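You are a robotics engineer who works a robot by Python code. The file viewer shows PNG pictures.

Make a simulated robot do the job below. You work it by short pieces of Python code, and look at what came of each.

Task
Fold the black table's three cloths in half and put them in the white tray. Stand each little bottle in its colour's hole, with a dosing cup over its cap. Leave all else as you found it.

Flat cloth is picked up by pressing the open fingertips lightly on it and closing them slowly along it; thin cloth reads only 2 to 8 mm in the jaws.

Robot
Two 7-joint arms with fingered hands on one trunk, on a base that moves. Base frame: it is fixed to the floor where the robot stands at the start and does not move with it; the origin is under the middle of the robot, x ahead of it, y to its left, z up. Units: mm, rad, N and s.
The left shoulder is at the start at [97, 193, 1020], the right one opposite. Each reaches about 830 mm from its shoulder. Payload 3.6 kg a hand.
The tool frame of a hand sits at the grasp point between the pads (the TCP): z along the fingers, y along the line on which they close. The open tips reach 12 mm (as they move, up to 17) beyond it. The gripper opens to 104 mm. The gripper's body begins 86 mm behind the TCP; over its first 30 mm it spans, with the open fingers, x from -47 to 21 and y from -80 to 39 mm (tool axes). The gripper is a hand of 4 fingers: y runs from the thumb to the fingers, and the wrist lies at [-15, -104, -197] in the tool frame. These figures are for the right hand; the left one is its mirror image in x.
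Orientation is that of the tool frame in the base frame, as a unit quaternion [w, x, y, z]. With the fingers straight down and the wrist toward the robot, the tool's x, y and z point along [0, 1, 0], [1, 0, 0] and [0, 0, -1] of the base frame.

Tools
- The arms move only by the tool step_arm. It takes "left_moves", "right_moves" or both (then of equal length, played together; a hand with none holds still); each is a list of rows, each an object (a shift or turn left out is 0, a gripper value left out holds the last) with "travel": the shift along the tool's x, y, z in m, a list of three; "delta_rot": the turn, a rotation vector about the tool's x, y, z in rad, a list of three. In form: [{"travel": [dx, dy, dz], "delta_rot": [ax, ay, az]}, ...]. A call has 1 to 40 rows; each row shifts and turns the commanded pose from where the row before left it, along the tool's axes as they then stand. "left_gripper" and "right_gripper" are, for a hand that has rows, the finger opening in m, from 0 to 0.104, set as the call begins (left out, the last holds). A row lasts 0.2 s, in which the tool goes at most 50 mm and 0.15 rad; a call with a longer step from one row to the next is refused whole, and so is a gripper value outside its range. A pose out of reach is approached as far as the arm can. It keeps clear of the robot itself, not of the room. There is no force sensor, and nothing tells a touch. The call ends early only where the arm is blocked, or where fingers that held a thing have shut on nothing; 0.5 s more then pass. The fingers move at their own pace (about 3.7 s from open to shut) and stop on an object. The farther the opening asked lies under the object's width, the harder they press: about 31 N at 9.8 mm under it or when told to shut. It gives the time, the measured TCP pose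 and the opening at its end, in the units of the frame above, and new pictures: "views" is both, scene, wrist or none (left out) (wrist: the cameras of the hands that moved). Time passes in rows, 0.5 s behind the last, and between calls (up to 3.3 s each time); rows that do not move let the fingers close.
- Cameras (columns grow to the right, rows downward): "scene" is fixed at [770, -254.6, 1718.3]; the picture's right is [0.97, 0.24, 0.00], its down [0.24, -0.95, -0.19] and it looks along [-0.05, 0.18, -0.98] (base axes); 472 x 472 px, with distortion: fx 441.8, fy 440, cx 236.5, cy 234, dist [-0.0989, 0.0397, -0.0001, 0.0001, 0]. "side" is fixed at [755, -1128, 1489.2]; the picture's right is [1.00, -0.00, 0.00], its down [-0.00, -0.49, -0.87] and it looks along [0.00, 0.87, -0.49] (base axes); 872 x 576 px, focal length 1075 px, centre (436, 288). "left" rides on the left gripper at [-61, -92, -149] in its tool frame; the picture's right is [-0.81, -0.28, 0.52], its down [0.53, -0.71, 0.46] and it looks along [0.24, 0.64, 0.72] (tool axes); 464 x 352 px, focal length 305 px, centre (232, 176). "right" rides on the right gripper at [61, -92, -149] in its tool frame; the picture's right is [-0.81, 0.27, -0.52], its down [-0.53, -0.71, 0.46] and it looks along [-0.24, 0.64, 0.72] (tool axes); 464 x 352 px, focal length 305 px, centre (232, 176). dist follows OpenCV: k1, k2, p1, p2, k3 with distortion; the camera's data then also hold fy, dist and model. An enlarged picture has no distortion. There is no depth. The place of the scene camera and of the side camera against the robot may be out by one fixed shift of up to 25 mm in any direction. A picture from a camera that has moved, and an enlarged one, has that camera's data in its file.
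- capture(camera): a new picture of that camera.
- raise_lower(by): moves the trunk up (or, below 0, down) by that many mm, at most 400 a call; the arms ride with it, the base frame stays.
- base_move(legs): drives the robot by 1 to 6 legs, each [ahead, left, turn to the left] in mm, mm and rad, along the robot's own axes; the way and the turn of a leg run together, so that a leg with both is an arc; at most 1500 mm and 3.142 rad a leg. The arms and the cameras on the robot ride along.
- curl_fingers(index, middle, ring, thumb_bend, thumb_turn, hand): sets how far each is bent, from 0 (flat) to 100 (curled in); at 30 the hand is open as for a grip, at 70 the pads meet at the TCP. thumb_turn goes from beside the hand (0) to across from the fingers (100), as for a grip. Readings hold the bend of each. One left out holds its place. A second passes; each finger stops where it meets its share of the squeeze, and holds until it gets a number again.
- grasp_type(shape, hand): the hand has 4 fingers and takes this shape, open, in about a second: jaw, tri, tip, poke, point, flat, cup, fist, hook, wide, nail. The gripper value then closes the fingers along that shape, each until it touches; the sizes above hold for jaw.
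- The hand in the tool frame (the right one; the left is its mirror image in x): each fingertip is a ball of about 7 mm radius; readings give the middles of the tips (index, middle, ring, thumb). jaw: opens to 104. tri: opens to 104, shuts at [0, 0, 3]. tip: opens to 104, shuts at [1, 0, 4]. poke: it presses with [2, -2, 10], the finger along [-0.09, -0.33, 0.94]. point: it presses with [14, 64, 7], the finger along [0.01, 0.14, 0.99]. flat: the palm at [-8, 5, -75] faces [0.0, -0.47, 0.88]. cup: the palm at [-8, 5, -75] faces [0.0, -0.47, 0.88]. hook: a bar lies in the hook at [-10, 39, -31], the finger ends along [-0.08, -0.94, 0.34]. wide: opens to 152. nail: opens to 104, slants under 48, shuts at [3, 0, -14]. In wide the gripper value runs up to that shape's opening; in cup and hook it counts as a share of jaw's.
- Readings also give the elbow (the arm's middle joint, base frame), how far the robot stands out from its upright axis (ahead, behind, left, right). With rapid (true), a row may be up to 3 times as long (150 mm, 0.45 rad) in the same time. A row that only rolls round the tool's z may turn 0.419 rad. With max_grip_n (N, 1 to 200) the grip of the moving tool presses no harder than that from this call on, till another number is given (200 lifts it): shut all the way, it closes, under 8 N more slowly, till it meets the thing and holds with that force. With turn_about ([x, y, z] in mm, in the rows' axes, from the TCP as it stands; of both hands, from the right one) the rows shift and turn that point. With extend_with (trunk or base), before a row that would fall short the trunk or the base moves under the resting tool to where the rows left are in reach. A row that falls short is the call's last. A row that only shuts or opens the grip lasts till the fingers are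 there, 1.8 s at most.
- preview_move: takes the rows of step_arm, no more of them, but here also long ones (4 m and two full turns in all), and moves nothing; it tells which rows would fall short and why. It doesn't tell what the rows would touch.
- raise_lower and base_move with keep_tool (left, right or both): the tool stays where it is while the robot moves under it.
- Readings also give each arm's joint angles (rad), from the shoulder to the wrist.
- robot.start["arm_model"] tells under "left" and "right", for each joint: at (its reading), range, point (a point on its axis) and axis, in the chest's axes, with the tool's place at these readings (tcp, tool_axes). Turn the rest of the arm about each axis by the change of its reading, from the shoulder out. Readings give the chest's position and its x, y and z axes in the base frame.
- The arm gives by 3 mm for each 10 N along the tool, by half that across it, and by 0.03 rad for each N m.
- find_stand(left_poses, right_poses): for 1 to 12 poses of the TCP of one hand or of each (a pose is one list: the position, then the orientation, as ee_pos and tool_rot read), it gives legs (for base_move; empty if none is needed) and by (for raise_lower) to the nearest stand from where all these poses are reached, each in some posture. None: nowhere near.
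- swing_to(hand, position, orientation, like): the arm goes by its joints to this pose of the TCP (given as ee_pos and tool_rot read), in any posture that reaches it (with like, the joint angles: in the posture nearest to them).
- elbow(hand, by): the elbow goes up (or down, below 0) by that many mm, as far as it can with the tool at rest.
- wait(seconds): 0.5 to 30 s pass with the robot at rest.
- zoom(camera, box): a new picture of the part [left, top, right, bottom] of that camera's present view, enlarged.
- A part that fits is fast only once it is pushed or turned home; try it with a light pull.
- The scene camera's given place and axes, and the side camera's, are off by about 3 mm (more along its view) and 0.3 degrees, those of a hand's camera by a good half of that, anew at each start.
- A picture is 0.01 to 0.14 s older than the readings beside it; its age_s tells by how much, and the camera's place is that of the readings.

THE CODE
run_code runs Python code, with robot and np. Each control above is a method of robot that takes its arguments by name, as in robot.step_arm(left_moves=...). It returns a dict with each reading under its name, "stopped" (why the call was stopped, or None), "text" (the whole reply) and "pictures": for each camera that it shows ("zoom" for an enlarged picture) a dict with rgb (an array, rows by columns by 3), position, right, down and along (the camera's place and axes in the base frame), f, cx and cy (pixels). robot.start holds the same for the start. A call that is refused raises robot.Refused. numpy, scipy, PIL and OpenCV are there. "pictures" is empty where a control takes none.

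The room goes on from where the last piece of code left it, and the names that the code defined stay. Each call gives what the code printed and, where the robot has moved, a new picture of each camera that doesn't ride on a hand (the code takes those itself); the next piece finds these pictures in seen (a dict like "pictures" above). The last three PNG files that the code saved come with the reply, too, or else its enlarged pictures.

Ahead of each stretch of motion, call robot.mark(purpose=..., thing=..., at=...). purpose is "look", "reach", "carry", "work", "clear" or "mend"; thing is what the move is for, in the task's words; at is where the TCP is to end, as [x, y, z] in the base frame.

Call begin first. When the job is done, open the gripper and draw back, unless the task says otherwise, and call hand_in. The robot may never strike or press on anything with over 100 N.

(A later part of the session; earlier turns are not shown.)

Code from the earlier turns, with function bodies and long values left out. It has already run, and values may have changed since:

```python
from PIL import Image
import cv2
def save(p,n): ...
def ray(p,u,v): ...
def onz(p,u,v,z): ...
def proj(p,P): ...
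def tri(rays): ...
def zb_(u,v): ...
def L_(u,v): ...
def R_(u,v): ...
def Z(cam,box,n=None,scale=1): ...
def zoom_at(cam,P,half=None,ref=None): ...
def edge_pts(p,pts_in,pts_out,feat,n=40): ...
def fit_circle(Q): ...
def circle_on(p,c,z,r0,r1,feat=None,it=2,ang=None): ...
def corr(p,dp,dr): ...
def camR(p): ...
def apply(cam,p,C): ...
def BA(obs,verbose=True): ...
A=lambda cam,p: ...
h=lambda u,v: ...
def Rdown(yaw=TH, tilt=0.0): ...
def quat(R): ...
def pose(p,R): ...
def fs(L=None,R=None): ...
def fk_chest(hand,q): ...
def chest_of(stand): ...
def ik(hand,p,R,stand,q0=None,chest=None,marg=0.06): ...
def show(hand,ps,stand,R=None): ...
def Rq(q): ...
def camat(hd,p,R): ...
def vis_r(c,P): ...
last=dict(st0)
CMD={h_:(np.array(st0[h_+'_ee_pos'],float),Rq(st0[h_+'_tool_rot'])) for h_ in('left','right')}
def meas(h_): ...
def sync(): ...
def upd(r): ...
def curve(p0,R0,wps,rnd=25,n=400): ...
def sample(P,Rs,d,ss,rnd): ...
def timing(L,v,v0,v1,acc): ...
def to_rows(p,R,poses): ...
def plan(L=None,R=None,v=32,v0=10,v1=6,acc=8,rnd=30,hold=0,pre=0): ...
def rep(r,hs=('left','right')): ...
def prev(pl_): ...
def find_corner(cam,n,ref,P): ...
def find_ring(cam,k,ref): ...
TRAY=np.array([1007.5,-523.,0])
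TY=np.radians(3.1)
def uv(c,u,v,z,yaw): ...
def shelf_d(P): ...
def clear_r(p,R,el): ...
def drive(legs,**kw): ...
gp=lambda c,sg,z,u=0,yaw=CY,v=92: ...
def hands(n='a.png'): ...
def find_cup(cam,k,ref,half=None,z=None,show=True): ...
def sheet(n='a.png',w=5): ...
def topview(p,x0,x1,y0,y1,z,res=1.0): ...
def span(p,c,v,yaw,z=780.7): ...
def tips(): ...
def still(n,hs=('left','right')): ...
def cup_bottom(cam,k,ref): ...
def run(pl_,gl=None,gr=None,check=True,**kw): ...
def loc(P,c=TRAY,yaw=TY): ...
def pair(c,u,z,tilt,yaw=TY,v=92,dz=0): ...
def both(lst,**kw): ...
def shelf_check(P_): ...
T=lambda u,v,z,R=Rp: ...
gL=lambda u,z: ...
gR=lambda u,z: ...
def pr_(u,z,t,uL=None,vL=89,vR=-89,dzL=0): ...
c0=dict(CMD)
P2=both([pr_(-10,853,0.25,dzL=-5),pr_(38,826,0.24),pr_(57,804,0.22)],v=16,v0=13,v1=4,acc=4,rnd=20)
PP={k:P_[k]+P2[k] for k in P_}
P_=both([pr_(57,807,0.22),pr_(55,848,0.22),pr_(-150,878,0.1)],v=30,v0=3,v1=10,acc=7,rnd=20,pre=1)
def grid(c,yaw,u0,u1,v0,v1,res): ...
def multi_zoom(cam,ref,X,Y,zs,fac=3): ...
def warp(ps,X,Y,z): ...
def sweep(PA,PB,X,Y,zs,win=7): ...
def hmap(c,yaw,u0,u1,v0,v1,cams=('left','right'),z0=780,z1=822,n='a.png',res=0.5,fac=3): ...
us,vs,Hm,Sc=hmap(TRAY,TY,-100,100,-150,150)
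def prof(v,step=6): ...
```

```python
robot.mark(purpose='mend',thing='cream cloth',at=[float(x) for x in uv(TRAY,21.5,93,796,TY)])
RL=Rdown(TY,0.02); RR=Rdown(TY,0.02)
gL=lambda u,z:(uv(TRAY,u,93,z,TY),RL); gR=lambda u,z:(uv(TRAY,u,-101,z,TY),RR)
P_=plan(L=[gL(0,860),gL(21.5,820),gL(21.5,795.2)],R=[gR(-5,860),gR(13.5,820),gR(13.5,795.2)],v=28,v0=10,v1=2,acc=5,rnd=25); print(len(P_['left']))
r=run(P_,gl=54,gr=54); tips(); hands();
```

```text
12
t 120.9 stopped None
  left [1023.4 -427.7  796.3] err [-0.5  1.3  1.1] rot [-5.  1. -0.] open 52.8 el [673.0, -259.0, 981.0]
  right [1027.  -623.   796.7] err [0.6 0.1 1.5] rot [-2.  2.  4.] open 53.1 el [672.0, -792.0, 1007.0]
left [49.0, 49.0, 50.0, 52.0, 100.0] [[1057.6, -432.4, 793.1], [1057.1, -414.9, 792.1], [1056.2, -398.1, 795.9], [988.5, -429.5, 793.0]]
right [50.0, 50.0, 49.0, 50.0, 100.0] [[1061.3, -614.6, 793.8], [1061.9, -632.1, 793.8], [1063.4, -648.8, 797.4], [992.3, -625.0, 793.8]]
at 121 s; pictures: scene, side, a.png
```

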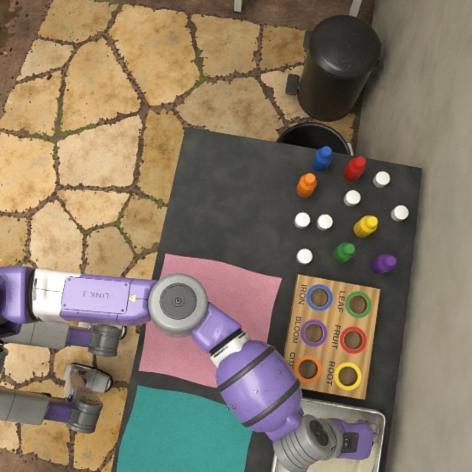

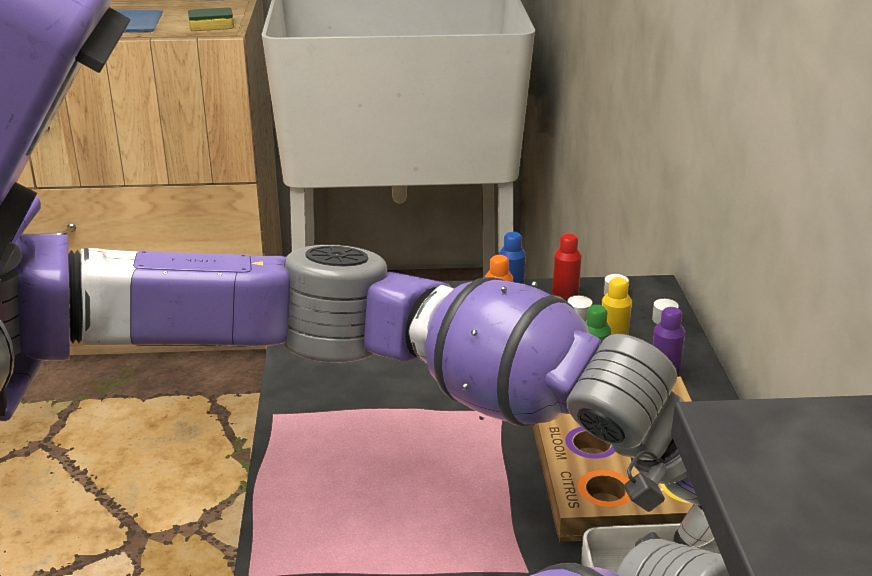

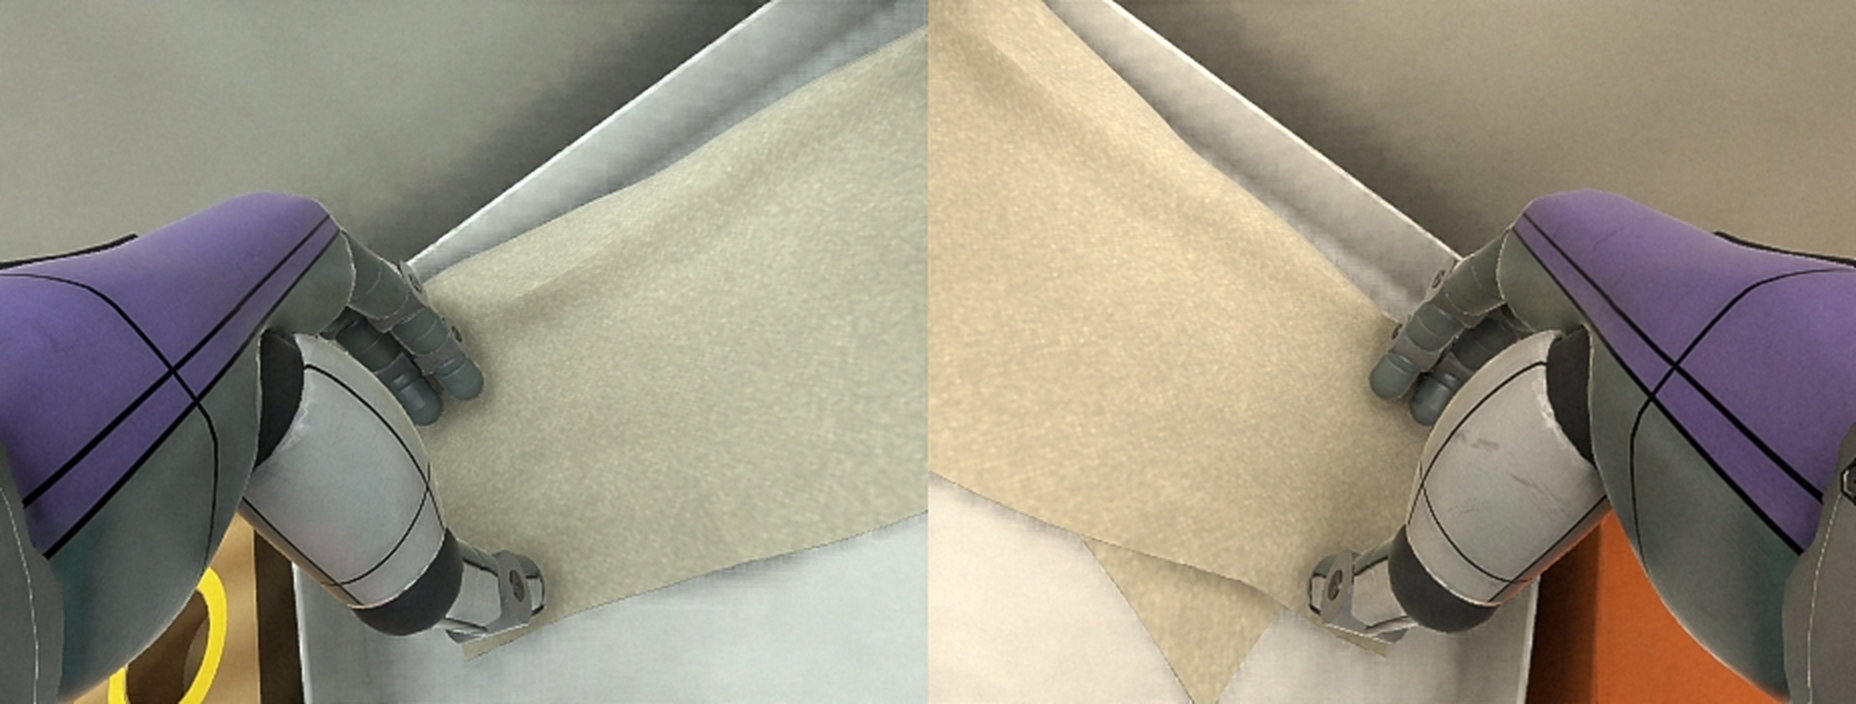

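```python
r=run({'left':[(CMD['left'][0]+[0,0,-0.9],Rdown(TY,0.033))],'right':[(CMD['right'][0]+[0,0,-1.7],Rdown(TY,0.026))]}); tips()
robot.mark(purpose='mend',thing='cream cloth',at=[float(x) for x in CMD['left'][0]])
r=run(still(12),gl=0,gr=0,max_grip_n=7.9); tips(); hands();
```

```text
t 121.5 stopped None
  left [1023.1 -428.1  796.8] err [-0.8  0.9  2.5] rot [-2. -2. -0.] open 52.8 el [672.0, -256.0, 980.0]
  right [1026.9 -623.2  796.5] err [ 0.5 -0.1  3. ] rot [-2.  8.  4.] open 53.4 el [672.0, -791.0, 1007.0]
left [49.0, 49.0, 50.0, 52.0, 100.0] [[1057.3, -432.8, 794.2], [1056.9, -415.3, 793.2], [1055.9, -398.5, 797.0], [988.3, -429.9, 792.9]]
right [50.0, 50.0, 49.0, 50.0, 100.0] [[1061.2, -614.8, 793.6], [1061.8, -632.3, 793.6], [1063.3, -649.0, 797.2], [992.2, -625.2, 793.6]]
t 126.6 stopped None
  left [1023.3 -428.   797. ] err [-0.6  1.   2.7] rot [-1. -4. -0.] open 0.0 el [672.0, -256.0, 980.0]
  right [1027.  -622.6  797.3] err [0.6 0.5 3.8] rot [ 2. -2.  1.] open 0.0 el [671.0, -793.0, 1007.0]
left [70.0, 71.0, 72.0, 70.0, 100.0] [[1025.4, -434.8, 792.4], [1023.9, -416.7, 792.9], [1022.0, -400.1, 796.5], [1012.6, -429.4, 792.5]]
right [70.0, 72.0, 72.0, 70.0, 100.0] [[1029.9, -615.3, 794.0], [1027.5, -632.9, 793.0], [1028.5, -650.4, 797.4], [1015.8, -623.4, 793.2]]
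at 127 s; pictures: scene, side, a.png
```

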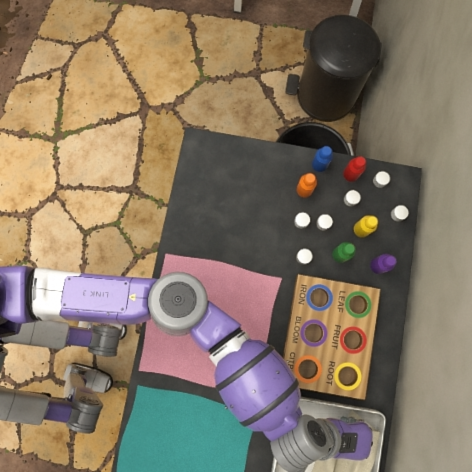

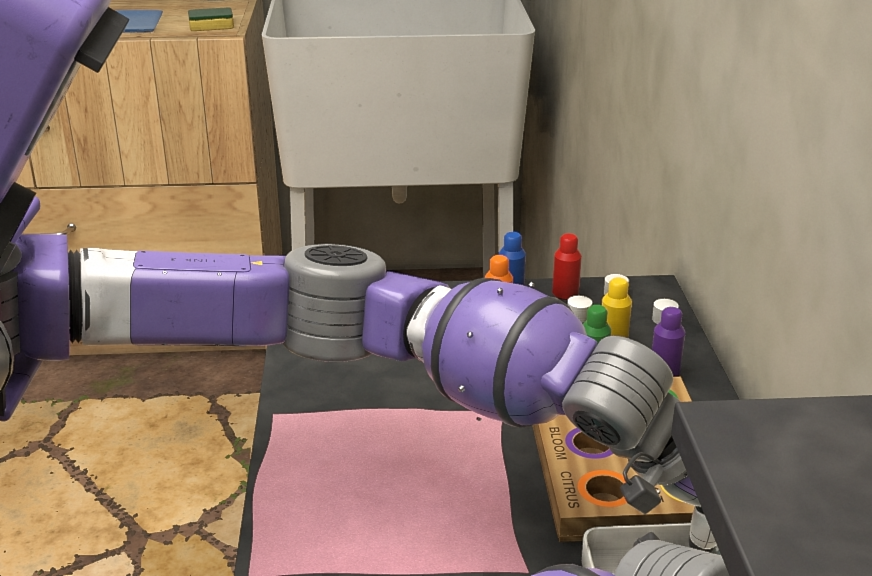

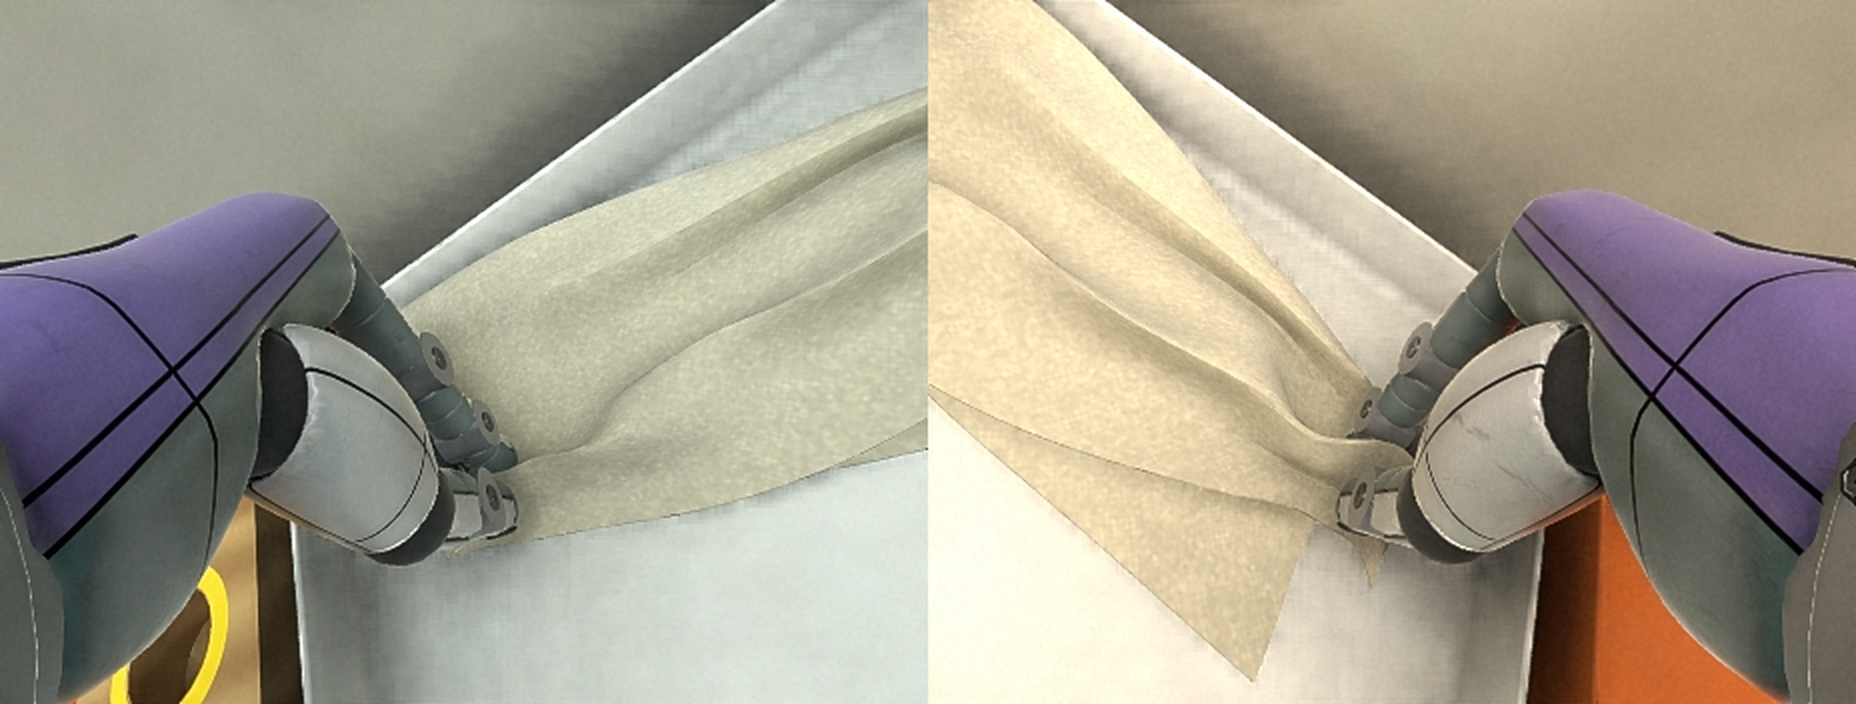

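```python
import inspect
print(CMD)
print({k:v for k,v in last.items() if k not in ('pictures','text')})
hands()
```

```text
{'left': (array([1023.9, -429. ,  794.3]), array([[-0.1,  1. ,  0. ],
       [ 1. ,  0.1,  0. ],
       [ 0. ,  0. , -1. ]])), 'right': (array([1026.4, -623.1,  793.5]), array([[-0.1,  1. ,  0. ],
       [ 1. ,  0.1,  0. ],
       [ 0. ,  0. , -1. ]]))}
{'stopped': None, 'clock': 126.6, 'left_ee_pos': [1023.3, -428.0, 797.0], 'left_tool_rot': [0.013, 0.688, 0.726, 0.013], 'left_opening': 0.0, 'left_shape': 'jaw', 'left_bend': [70.0, 71.0, 72.0, 70.0, 100.0], 'left_fingertips': [[-6.9, 1.6, 4.7], [11.3, 1.1, 4.1], [27.9, 0.2, 0.5], [-0.8, -10.9, 4.1]], 'left_joint angles': [2.056, 0.298, -1.365, 1.018, 0.869, -1.14, 0.845], 'left_elbow': [672.0, -256.0, 980.0], 'right_ee_pos': [1027.0, -622.6, 797.3], 'right_tool_rot': [0.009, 0.687, 0.726, 0.011], 'right_opening': 0.0, 'right_shape': 'jaw', 'right_bend': [70.0, 72.0, 72.0, 70.0, 100.0], 'right_fingertips': [[7.1, 3.2, 3.4], [-10.3, -0.2, 4.3], [-27.8, 0.0, -0.2], [-0.2, -11.3, 3.8]], 'right_joint angles': [2.164, 0.374, -1.588, 1.011, -2.018, 0.976, -2.412], 'right_elbow': [671.0, -793.0, 1007.0], 'trunk travel left (down, up)': [-250.0, 286.0], 'robot x, y, heading': [271.2, -512.5, 0.005], 'stands out': [790.0, 290.0, 330.0, 340.0], 'chest position': [352.7, -514.5, 1034.1], 'chest axes': [[0.8014, 0.0027, -0.5981], [-0.0034, 1.0, 0.0], [0.5981, 0.002, 0.8014]], 'arm_model': {'left': {'at': [1.93784, 0.92852, -0.96744, 2.17835, 1.04877, -1.69419, 1.05488], 'range': [[-1.15192, 2.96706], [-0.40143, 2.56563], [-2.56563, 2.56563], [0.03491, 2.51327], [-2.86234, 2.86234], [-2.00713, 2.00713], [-3.00197, 3.00197]], 'point': [[20.0, 124.6, 0.0], [20.0, 192.6, 0.0], [72.3, 267.6, 20.1], [206.4, 428.1,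 89.4], [228.4, 359.6, 154.0], [232.2, 190.7, 253.1], [285.0, 190.7, 237.8]], 'axis': [[0.0, -1.0, 0.0], [-0.3588, 0.0, 0.9334], [-0.5591, -0.8008, -0.2149], [0.7196, -0.3399, -0.6056], [-0.019, 0.8621, -0.5064], [-0.2429, -0.4953, -0.8341], [-0.9601, 0.0002, 0.2795]], 'slides': [False, False, False, False, False, False, False], 'tcp': [433.9, 175.6, 157.7], 'tool_axes': [[-0.0004, 1.0, -0.0022], [0.8011, 0.0017, 0.5986], [0.5986, -0.0015, -0.8011]]}, 'right': {'at': [2.34468, 1.2329, -1.03515, 2.24903, -1.67045, 1.70903, -2.1773], 'range': [[-1.15192, 2.96706], [-0.40143, 2.56563], [-2.56563, 2.56563], [0.03491, 2.51327], [-2.86234, 2.86234], [-2.00713, 2.00713], [-3.00197, 3.00197]], 'point': [[20.0, -124.6, 0.0], [20.0, -192.6, 0.0], [42.2, -280.9, 21.7], [100.5, -478.7, 99.4], [112.3, -419.9, 175.3], [117.3, -260.5, 288.9], [170.1, -260.5, 273.6]], 'axis': [[0.0, -1.0, 0.0], [0.6989, 0.0, -0.7152], [0.237, -0.9435, 0.2316], [-0.9454, -0.1691, 0.2785], [0.0254, 0.8139, 0.5805], [-0.2292, 0.57, -0.789], [0.9603, -0.0001, -0.2791]], 'slides': [False, False, False, False, False, False, False], 'tcp': [319.1, -245.5, 193.6], 'tool_axes': [[0.0001, 1.0, 0.0], [0.8008, -0.0001, 0.5989], [0.5989, -0.0001, -0.8008]]}}, "left joints allow a turn about the tool's z of": [0.873, -0.873], "right joints allow a turn about the tool's z of": [0.873, -0.349], 'stopped in row 1 (right hand)': 'the held thing left the tool; the commanded pose is now the measured one', 'left hand out of reach, approached as far as the arm can': 'row 4 (row 4: joint 4 at its end (1 is at the shoulder); short by 4.0 mm and 0.0 rad)', 'right hand out of reach, approached as far as the arm can': 'row 4 (row 4: joint 4 at its end (1 is at the shoulder); short by 4.0 mm and 0.0 rad)'}
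at 127 s; pictures: a.png
```

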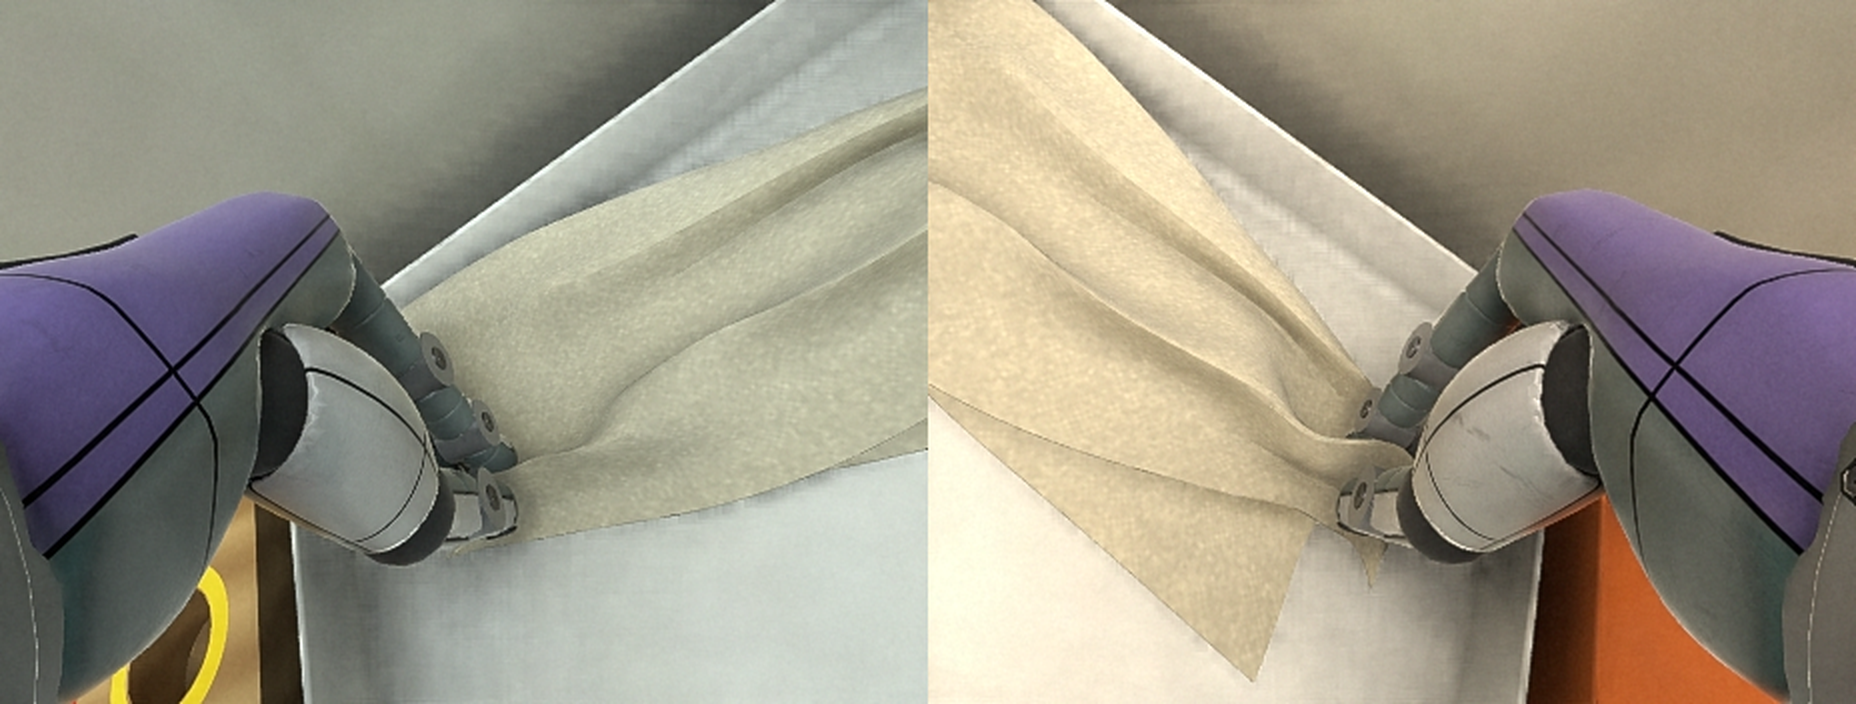

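```python
robot.mark(purpose='mend',thing='cream cloth',at=[float(x) for x in uv(TRAY,30,0,1000,TY)])
P_=both([pr_(15,815,0.08,uL=21,vL=93,vR=-101),pr_(15,870,0.25,uL=19,vL=95,vR=-99)],v=22,v0=6,v1=12,acc=5)
print(len(P_['left']),shelf_check(P_))
r=run(P_)
hands()
```

```text
6 137.03387798212827
t 128.3 stopped None
  left [1021.2 -426.   871.3] err [-0.1  1.1  1.3] rot [ 0.  2. -1.] open 0.0 el [664.0, -220.0, 1001.0]
  right [1028.5 -620.7  870.1] err [0.7 0.3 0.1] rot [-4.  0.  1.] open 0.0 el [658.0, -830.0, 1033.0]
at 128 s; pictures: scene, side, a.png
```

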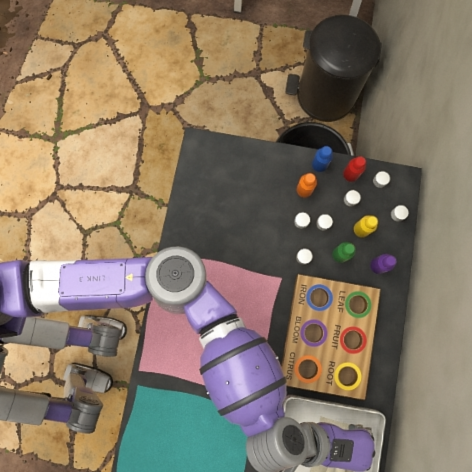

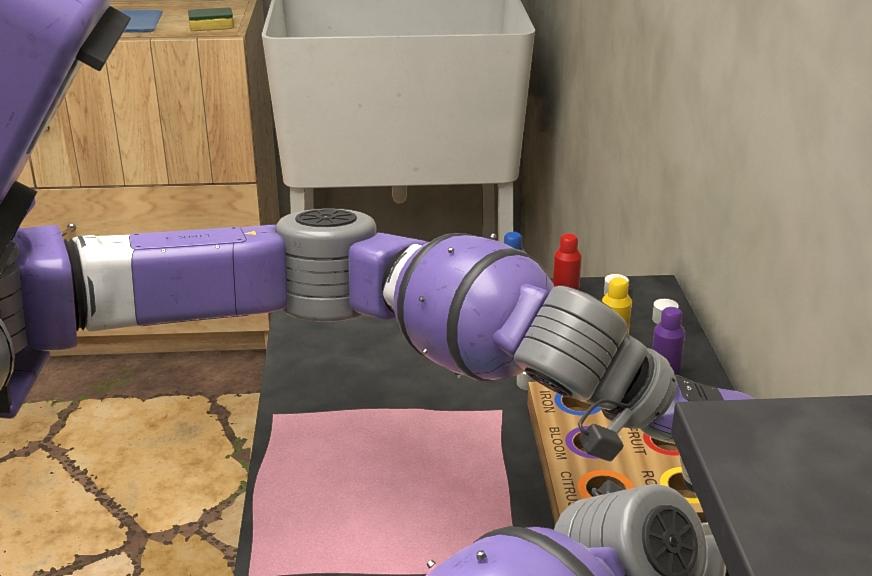

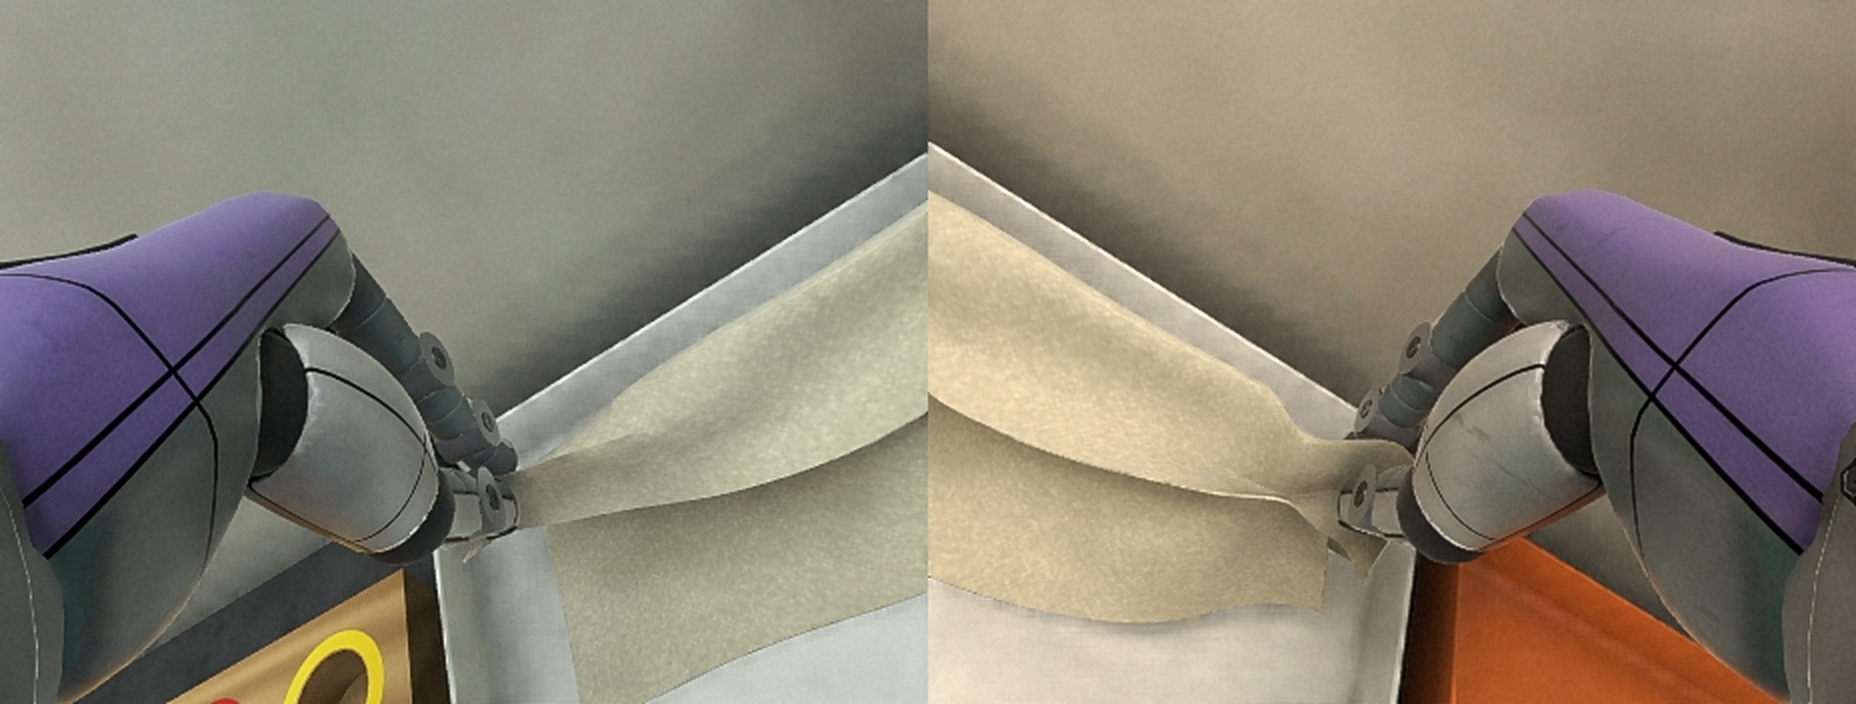

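```python
P_=both([pr_(5,950,0.5,uL=7,vL=97,vR=-99),pr_(-10,1022,0.72,vL=99,vR=-99)],v=25,v0=12,v1=5,acc=5)
print(len(P_['left']),shelf_check(P_))
r=run(P_)
hands()
```

```text
9 101.37600548090727
t 130.9 stopped None
  left [ 991.7 -423.2 1023. ] err [-0.5  1.5  1. ] rot [-4. -2.  2.] open 0.0 el [646.0, -175.0, 1029.0]
  right [1003.  -622.  1022.7] err [0.1 0.4 0.7] rot [ 2.  1. -0.] open 0.0 el [628.0, -881.0, 1062.0]
at 131 s; pictures: scene, side, a.png
```

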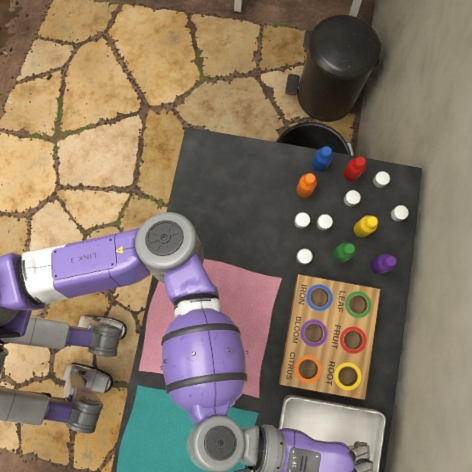

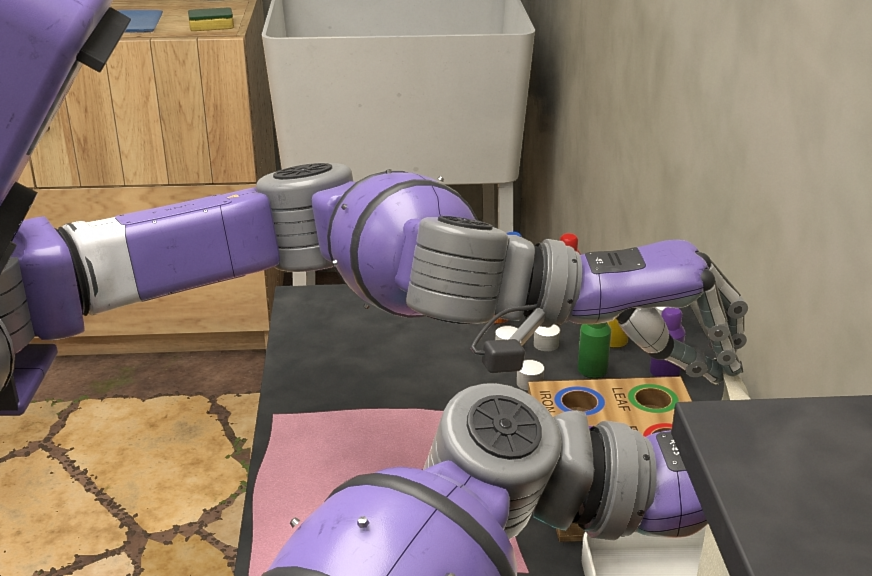

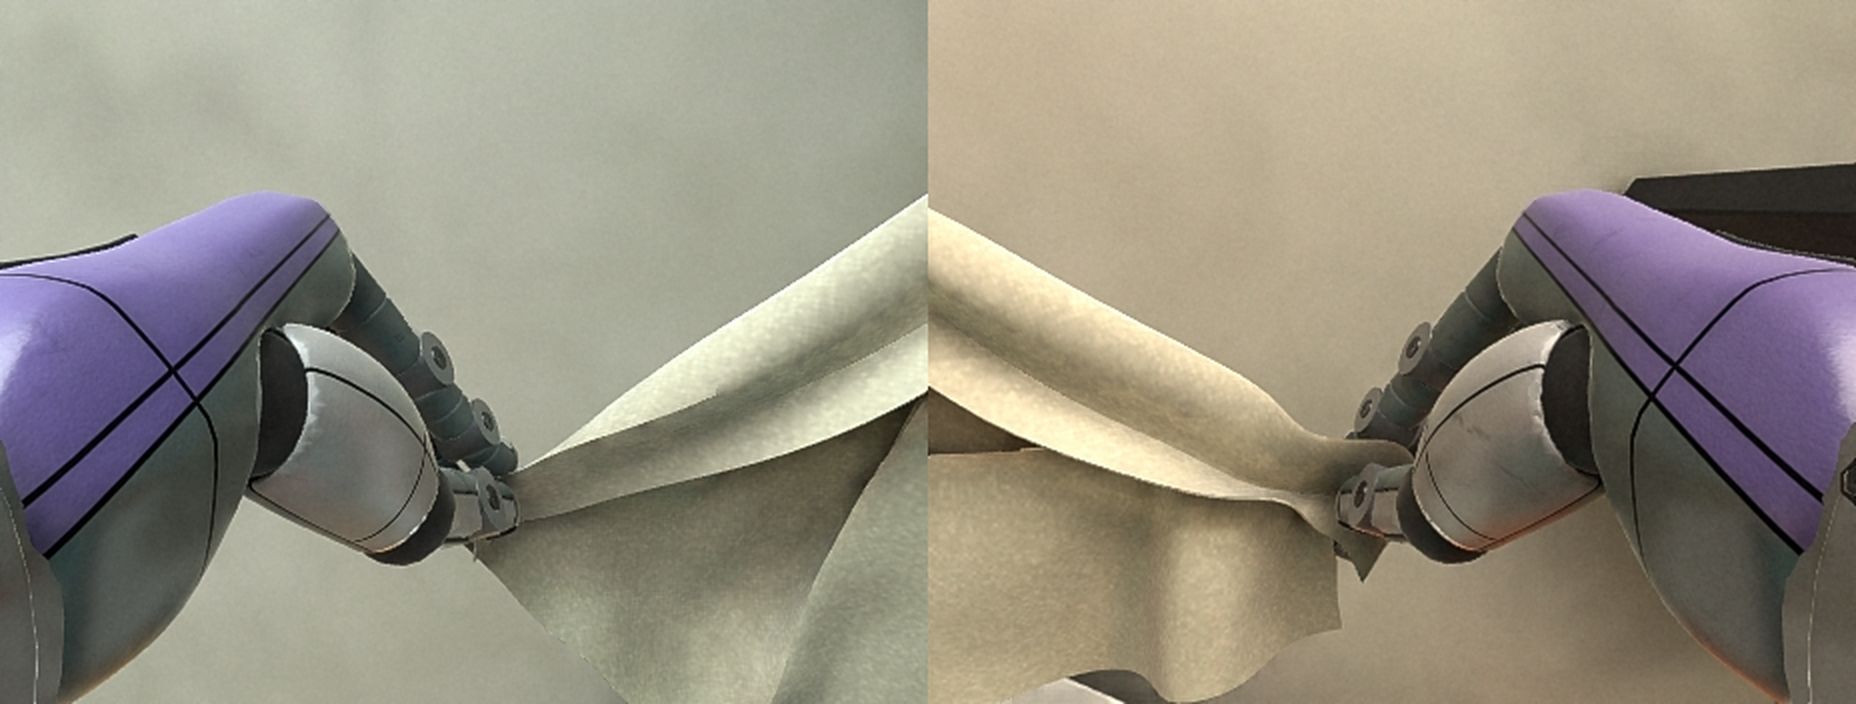

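```python
Z('side',[560,340,860,576],'a.png'); Z('scene',[270,360,400,472],'b.png')
print(proj(seen['side'],uv(TRAY,-10,99,784,TY)),proj(seen['side'],uv(TRAY,-10,125,784,TY)),proj(seen['side'],uv(TRAY,-10,125,900,TY)))
```

```text
[699.2 589. ] [691.5 568.2] [707.2 468. ]
at 132 s; pictures: a.png, b.png
```

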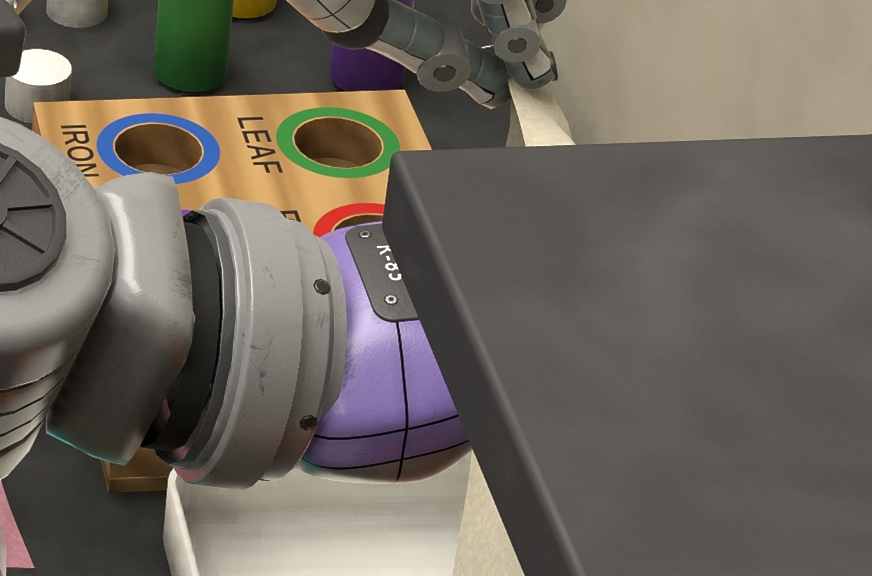

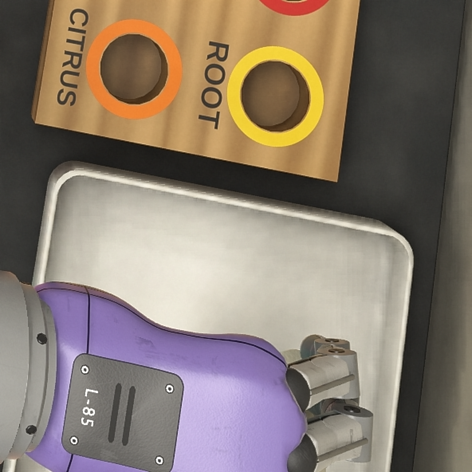

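```python
a,b=hands(); a=A('left',a); b=A('right',b)
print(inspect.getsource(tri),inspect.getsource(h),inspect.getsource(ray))
def curve_tri(a,ca,b,cb,n=12):
    ca=np.array(ca,float); cb=np.array(cb,float)
    def dens(c,m):
        s=np.r_[0,np.cumsum(np.linalg.norm(np.diff(c,axis=0),axis=1))]; t=np.linspace(0,s[-1],m)
        return np.c_[np.interp(t,s,c[:,0]),np.interp(t,s,c[:,1])]
    out=[]
    B=dens(cb,200)
    for q in dens(ca,n):
        best=None
        ra=ray(a,*q); oa=np.array(a['position'])
        for w in B:
            rb=ray(b,*w); ob=np.array(b['position'])
            M=np.c_[ra,-rb]; t=np.linalg.lstsq(M,ob-oa,rcond=None)[0]
            p1=oa+t[0]*ra; p2=ob+t[1]*rb; e=np.linalg.norm(p1-p2)
            if best is None or e<best[0]: best=(e,(p1+p2)/2)
        out.append(np.r_[loc(best[1]),best[1][2],best[0]])
    return np.array(out)
```

```text
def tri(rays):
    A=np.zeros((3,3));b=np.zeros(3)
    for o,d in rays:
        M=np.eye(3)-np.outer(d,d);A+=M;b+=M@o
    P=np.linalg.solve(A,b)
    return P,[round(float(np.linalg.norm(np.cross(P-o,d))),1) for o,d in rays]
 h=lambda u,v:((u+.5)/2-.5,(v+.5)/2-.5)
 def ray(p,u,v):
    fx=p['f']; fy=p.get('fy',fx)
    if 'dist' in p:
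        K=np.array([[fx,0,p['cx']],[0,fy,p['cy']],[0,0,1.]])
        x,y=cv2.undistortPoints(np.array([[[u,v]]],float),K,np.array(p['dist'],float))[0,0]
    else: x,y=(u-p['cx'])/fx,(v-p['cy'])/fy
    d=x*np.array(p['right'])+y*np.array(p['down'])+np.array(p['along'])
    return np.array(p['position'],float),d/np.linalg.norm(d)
at 132 s; pictures: a.png
```

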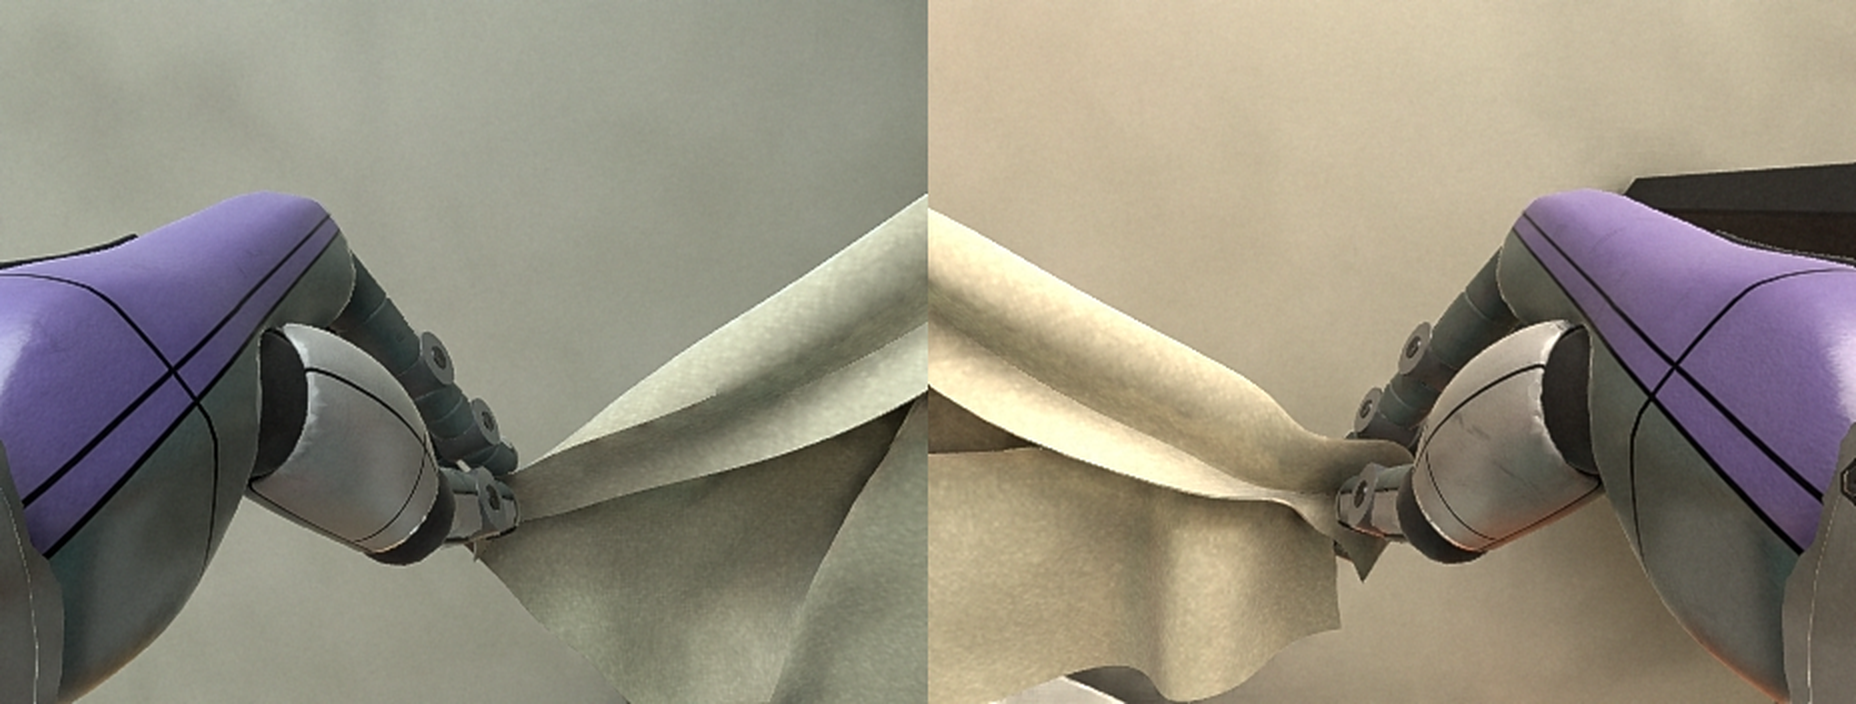

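```python
def onu(p,u,v,U):
    o,d=ray(p,u,v); n=np.array([np.cos(TY),np.sin(TY),0]); t=(U-(o-np.r_[TRAY[:2],0])@n)/(d@n); P=o+t*d
    return np.r_[loc(P),P[2]]
for nm,p,pts,off in (('Lhem',a,[(520,522),(650,487),(780,455),(925,392)],0),('Ltop',a,[(520,470),(680,355),(925,197)],0),('Lside',a,[(475,560),(550,630),(620,700)],0),
   ('Rhem',b,[(930,388),(1060,455),(1200,495),(1290,500),(1338,535),(1362,582)],928),('Rtop',b,[(930,208),(1230,372),(1300,428),(1400,442)],928),('Rwavy',b,[(1335,545),(1340,627),(1260,660),(1190,700),(1110,667),(980,700)],928),('Rmid',b,[(930,452),(1040,450)],928)):
    for U in (-20,0,20):
        print(nm,U,[onu(p,*h(x-off,y),U)[1:].round(0).tolist() for x,y in pts])
```

```text
Lhem -20 [[95.0, 1006.0], [59.0, 997.0], [27.0, 988.0], [-10.0, 985.0]]
Lhem 0 [[102.0, 998.0], [62.0, 987.0], [25.0, 977.0], [-16.0, 974.0]]
Lhem 20 [[109.0, 989.0], [64.0, 977.0], [23.0, 966.0], [-22.0, 962.0]]
Ltop -20 [[86.0, 1020.0], [34.0, 1025.0], [-30.0, 1028.0]]
Ltop 0 [[92.0, 1013.0], [33.0, 1018.0], [-39.0, 1021.0]]
Ltop 20 [[98.0, 1005.0], [32.0, 1012.0], [-48.0, 1015.0]]
Lside -20 [[113.0, 1003.0], [107.0, 973.0], [102.0, 943.0]]
Lside 0 [[123.0, 994.0], [116.0, 960.0], [110.0, 926.0]]
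Lside 20 [[132.0, 984.0], [124.0, 947.0], [118.0, 909.0]]
Rhem -20 [[13.0, 985.0], [-20.0, 986.0], [-56.0, 994.0], [-77.0, 1005.0], [-94.0, 1003.0], [-109.0, 994.0]]
Rhem 0 [[19.0, 974.0], [-18.0, 974.0], [-58.0, 983.0], [-82.0, 996.0], [-102.0, 993.0], [-118.0, 983.0]]
Rhem 20 [[26.0, 963.0], [-16.0, 963.0], [-61.0, 973.0], [-87.0, 987.0], [-109.0, 984.0], [-127.0, 973.0]]
Rtop -20 [[32.0, 1024.0], [-44.0, 1027.0], [-68.0, 1024.0], [-93.0, 1035.0]]
Rtop 0 [[40.0, 1018.0], [-45.0, 1021.0], [-72.0, 1017.0], [-100.0, 1030.0]]
Rtop 20 [[49.0, 1011.0], [-46.0, 1015.0], [-76.0, 1011.0], [-108.0, 1025.0]]
Rwavy -20 [[-95.0, 1000.0], [-112.0, 978.0], [-97.0, 957.0], [-87.0, 936.0], [-62.0, 936.0], [-37.0, 910.0]]
Rwavy 0 [[-103.0, 990.0], [-121.0, 966.0], [-105.0, 942.0], [-93.0, 918.0], [-65.0, 918.0], [-37.0, 889.0]]
Rwavy 20 [[-110.0, 980.0], [-131.0, 953.0], [-113.0, 927.0], [-100.0, 901.0], [-68.0, 900.0], [-37.0, 868.0]]
Rmid -20 [[6.0, 970.0], [-16.0, 984.0]]
Rmid 0 [[11.0, 957.0], [-13.0, 973.0]]
Rmid 20 [[17.0, 944.0], [-10.0, 961.0]]
at 132 s; pictures: none, as the robot has not moved
```

```python
Z('right',[0,176,232,352],'a.png',2); Z('left',[232,176,464,352],'b.png',2)
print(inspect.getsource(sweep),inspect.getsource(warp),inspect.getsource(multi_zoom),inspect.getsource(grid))
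```

```text
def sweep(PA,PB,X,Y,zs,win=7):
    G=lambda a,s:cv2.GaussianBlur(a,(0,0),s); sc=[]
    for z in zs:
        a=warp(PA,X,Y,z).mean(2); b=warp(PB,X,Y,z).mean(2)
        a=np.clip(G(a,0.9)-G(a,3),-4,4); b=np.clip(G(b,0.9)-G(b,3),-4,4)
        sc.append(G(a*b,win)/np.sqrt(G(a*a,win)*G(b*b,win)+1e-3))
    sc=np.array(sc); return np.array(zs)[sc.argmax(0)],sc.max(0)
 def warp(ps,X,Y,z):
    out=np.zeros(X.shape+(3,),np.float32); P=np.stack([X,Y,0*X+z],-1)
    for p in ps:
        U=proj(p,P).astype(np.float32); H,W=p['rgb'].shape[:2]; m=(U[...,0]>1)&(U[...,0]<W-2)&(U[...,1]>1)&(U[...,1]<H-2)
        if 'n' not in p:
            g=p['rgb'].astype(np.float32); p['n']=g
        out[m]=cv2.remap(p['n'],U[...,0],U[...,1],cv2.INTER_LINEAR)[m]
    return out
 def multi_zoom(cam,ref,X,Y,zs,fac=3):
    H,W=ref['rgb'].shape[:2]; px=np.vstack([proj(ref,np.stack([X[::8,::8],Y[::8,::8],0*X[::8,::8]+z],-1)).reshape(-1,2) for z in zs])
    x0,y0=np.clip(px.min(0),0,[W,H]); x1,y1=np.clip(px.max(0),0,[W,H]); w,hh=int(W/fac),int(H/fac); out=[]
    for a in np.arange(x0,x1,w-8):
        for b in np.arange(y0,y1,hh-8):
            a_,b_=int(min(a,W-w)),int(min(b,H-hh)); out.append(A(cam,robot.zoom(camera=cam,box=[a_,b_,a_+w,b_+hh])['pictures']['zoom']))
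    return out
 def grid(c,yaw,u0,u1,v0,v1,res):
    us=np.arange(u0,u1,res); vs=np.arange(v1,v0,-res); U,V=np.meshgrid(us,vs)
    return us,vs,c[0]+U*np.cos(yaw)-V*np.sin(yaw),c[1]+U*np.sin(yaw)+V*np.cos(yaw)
at 132 s; pictures: a.png, b.png
```

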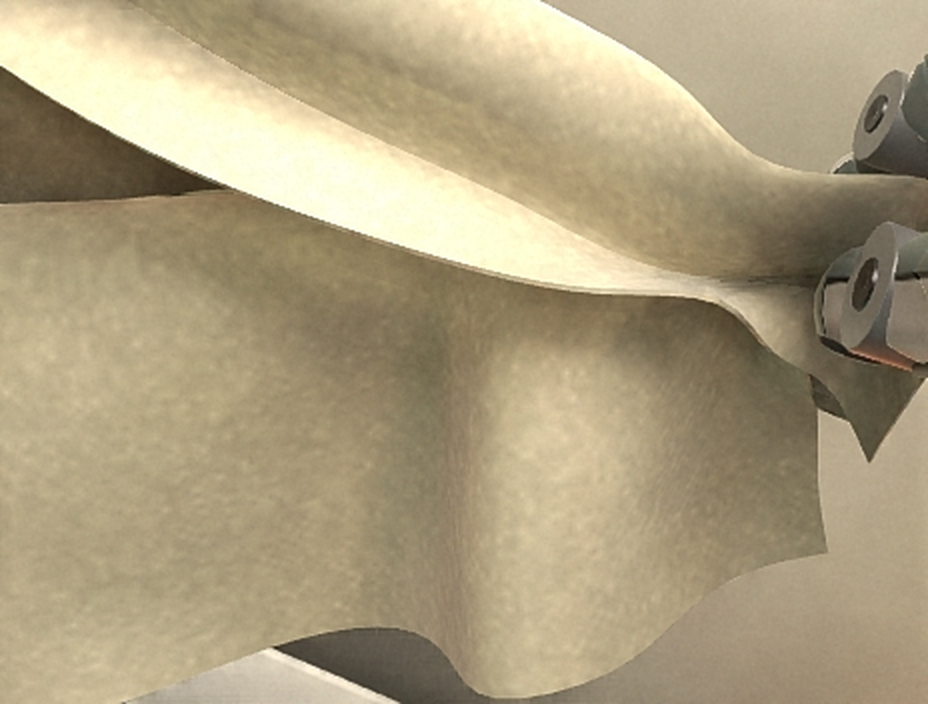

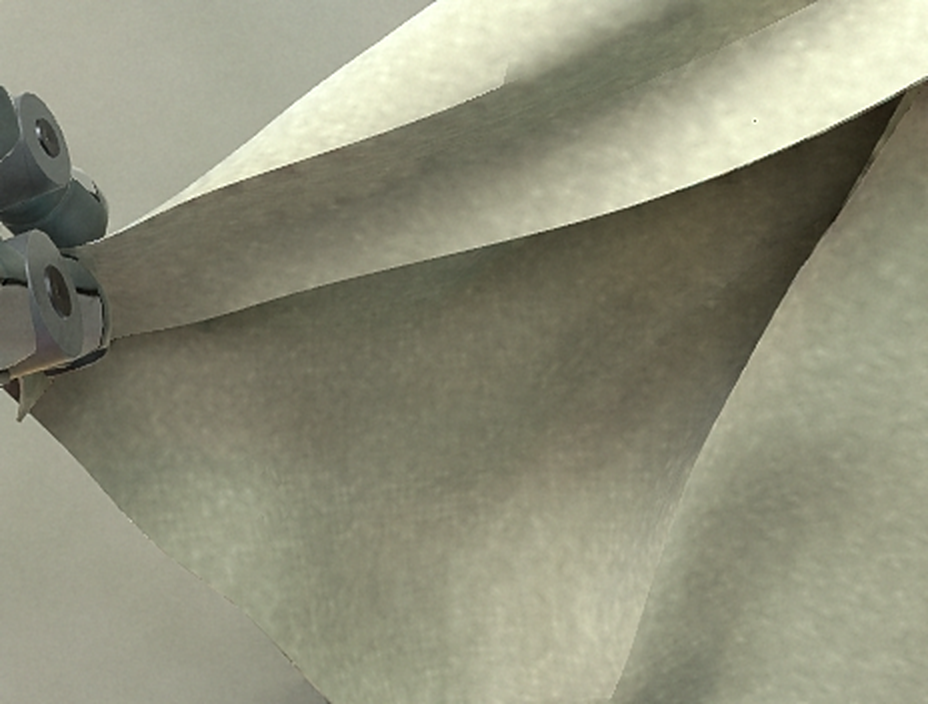

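```python
def cam_at(hand,p,R,ref):
    # camera pose for another TCP pose, from a present picture
    p0,R0=meas(hand); T=R@R0.T
    q=dict(ref); q['position']=p+T@(np.array(ref['position'])-p0)
    for k in('right','down','along'): q[k]=T@np.array(ref[k])
    return q
old=cam_at('right',np.array([1027.0,-622.6,797.3]),Rq([0.009,0.687,0.726,0.011]),b)
for x,y in [(1255,680),(1315,520),(930,400),(1372,585),(1385,545),(930,388),(1100,460),(1330,525)]:
    print((x,y),loc(onz(old,*h(x-928,y),785)).round(0))
Z('right',[170,200,258,300],'a.png',2)
print(last['right_fingertips'],last['right_bend'],last['left_fingertips'],last['left_bend'])
```

```text
(1255, 680) [-47. -90.]
(1315, 520) [ -4. -89.]
(930, 400) [-24.   6.]
(1372, 585) [ -13. -112.]
(1385, 545) [  -0. -113.]
(930, 388) [-22.   8.]
(1100, 460) [-18. -32.]
(1330, 525) [ -3. -94.]
[[7.1, 3.2, 3.4], [-11.7, -0.2, 4.5], [-27.8, 0.0, -0.2], [-0.6, -9.8, 4.2]] [70.0, 72.0, 72.0, 70.0, 100.0] [[-6.9, 1.6, 4.7], [11.3, 1.1, 4.1], [27.9, 0.2, 0.5], [-0.8, -10.9, 4.1]] [70.0, 71.0, 72.0, 70.0, 100.0]
at 132 s; pictures: a.png
```

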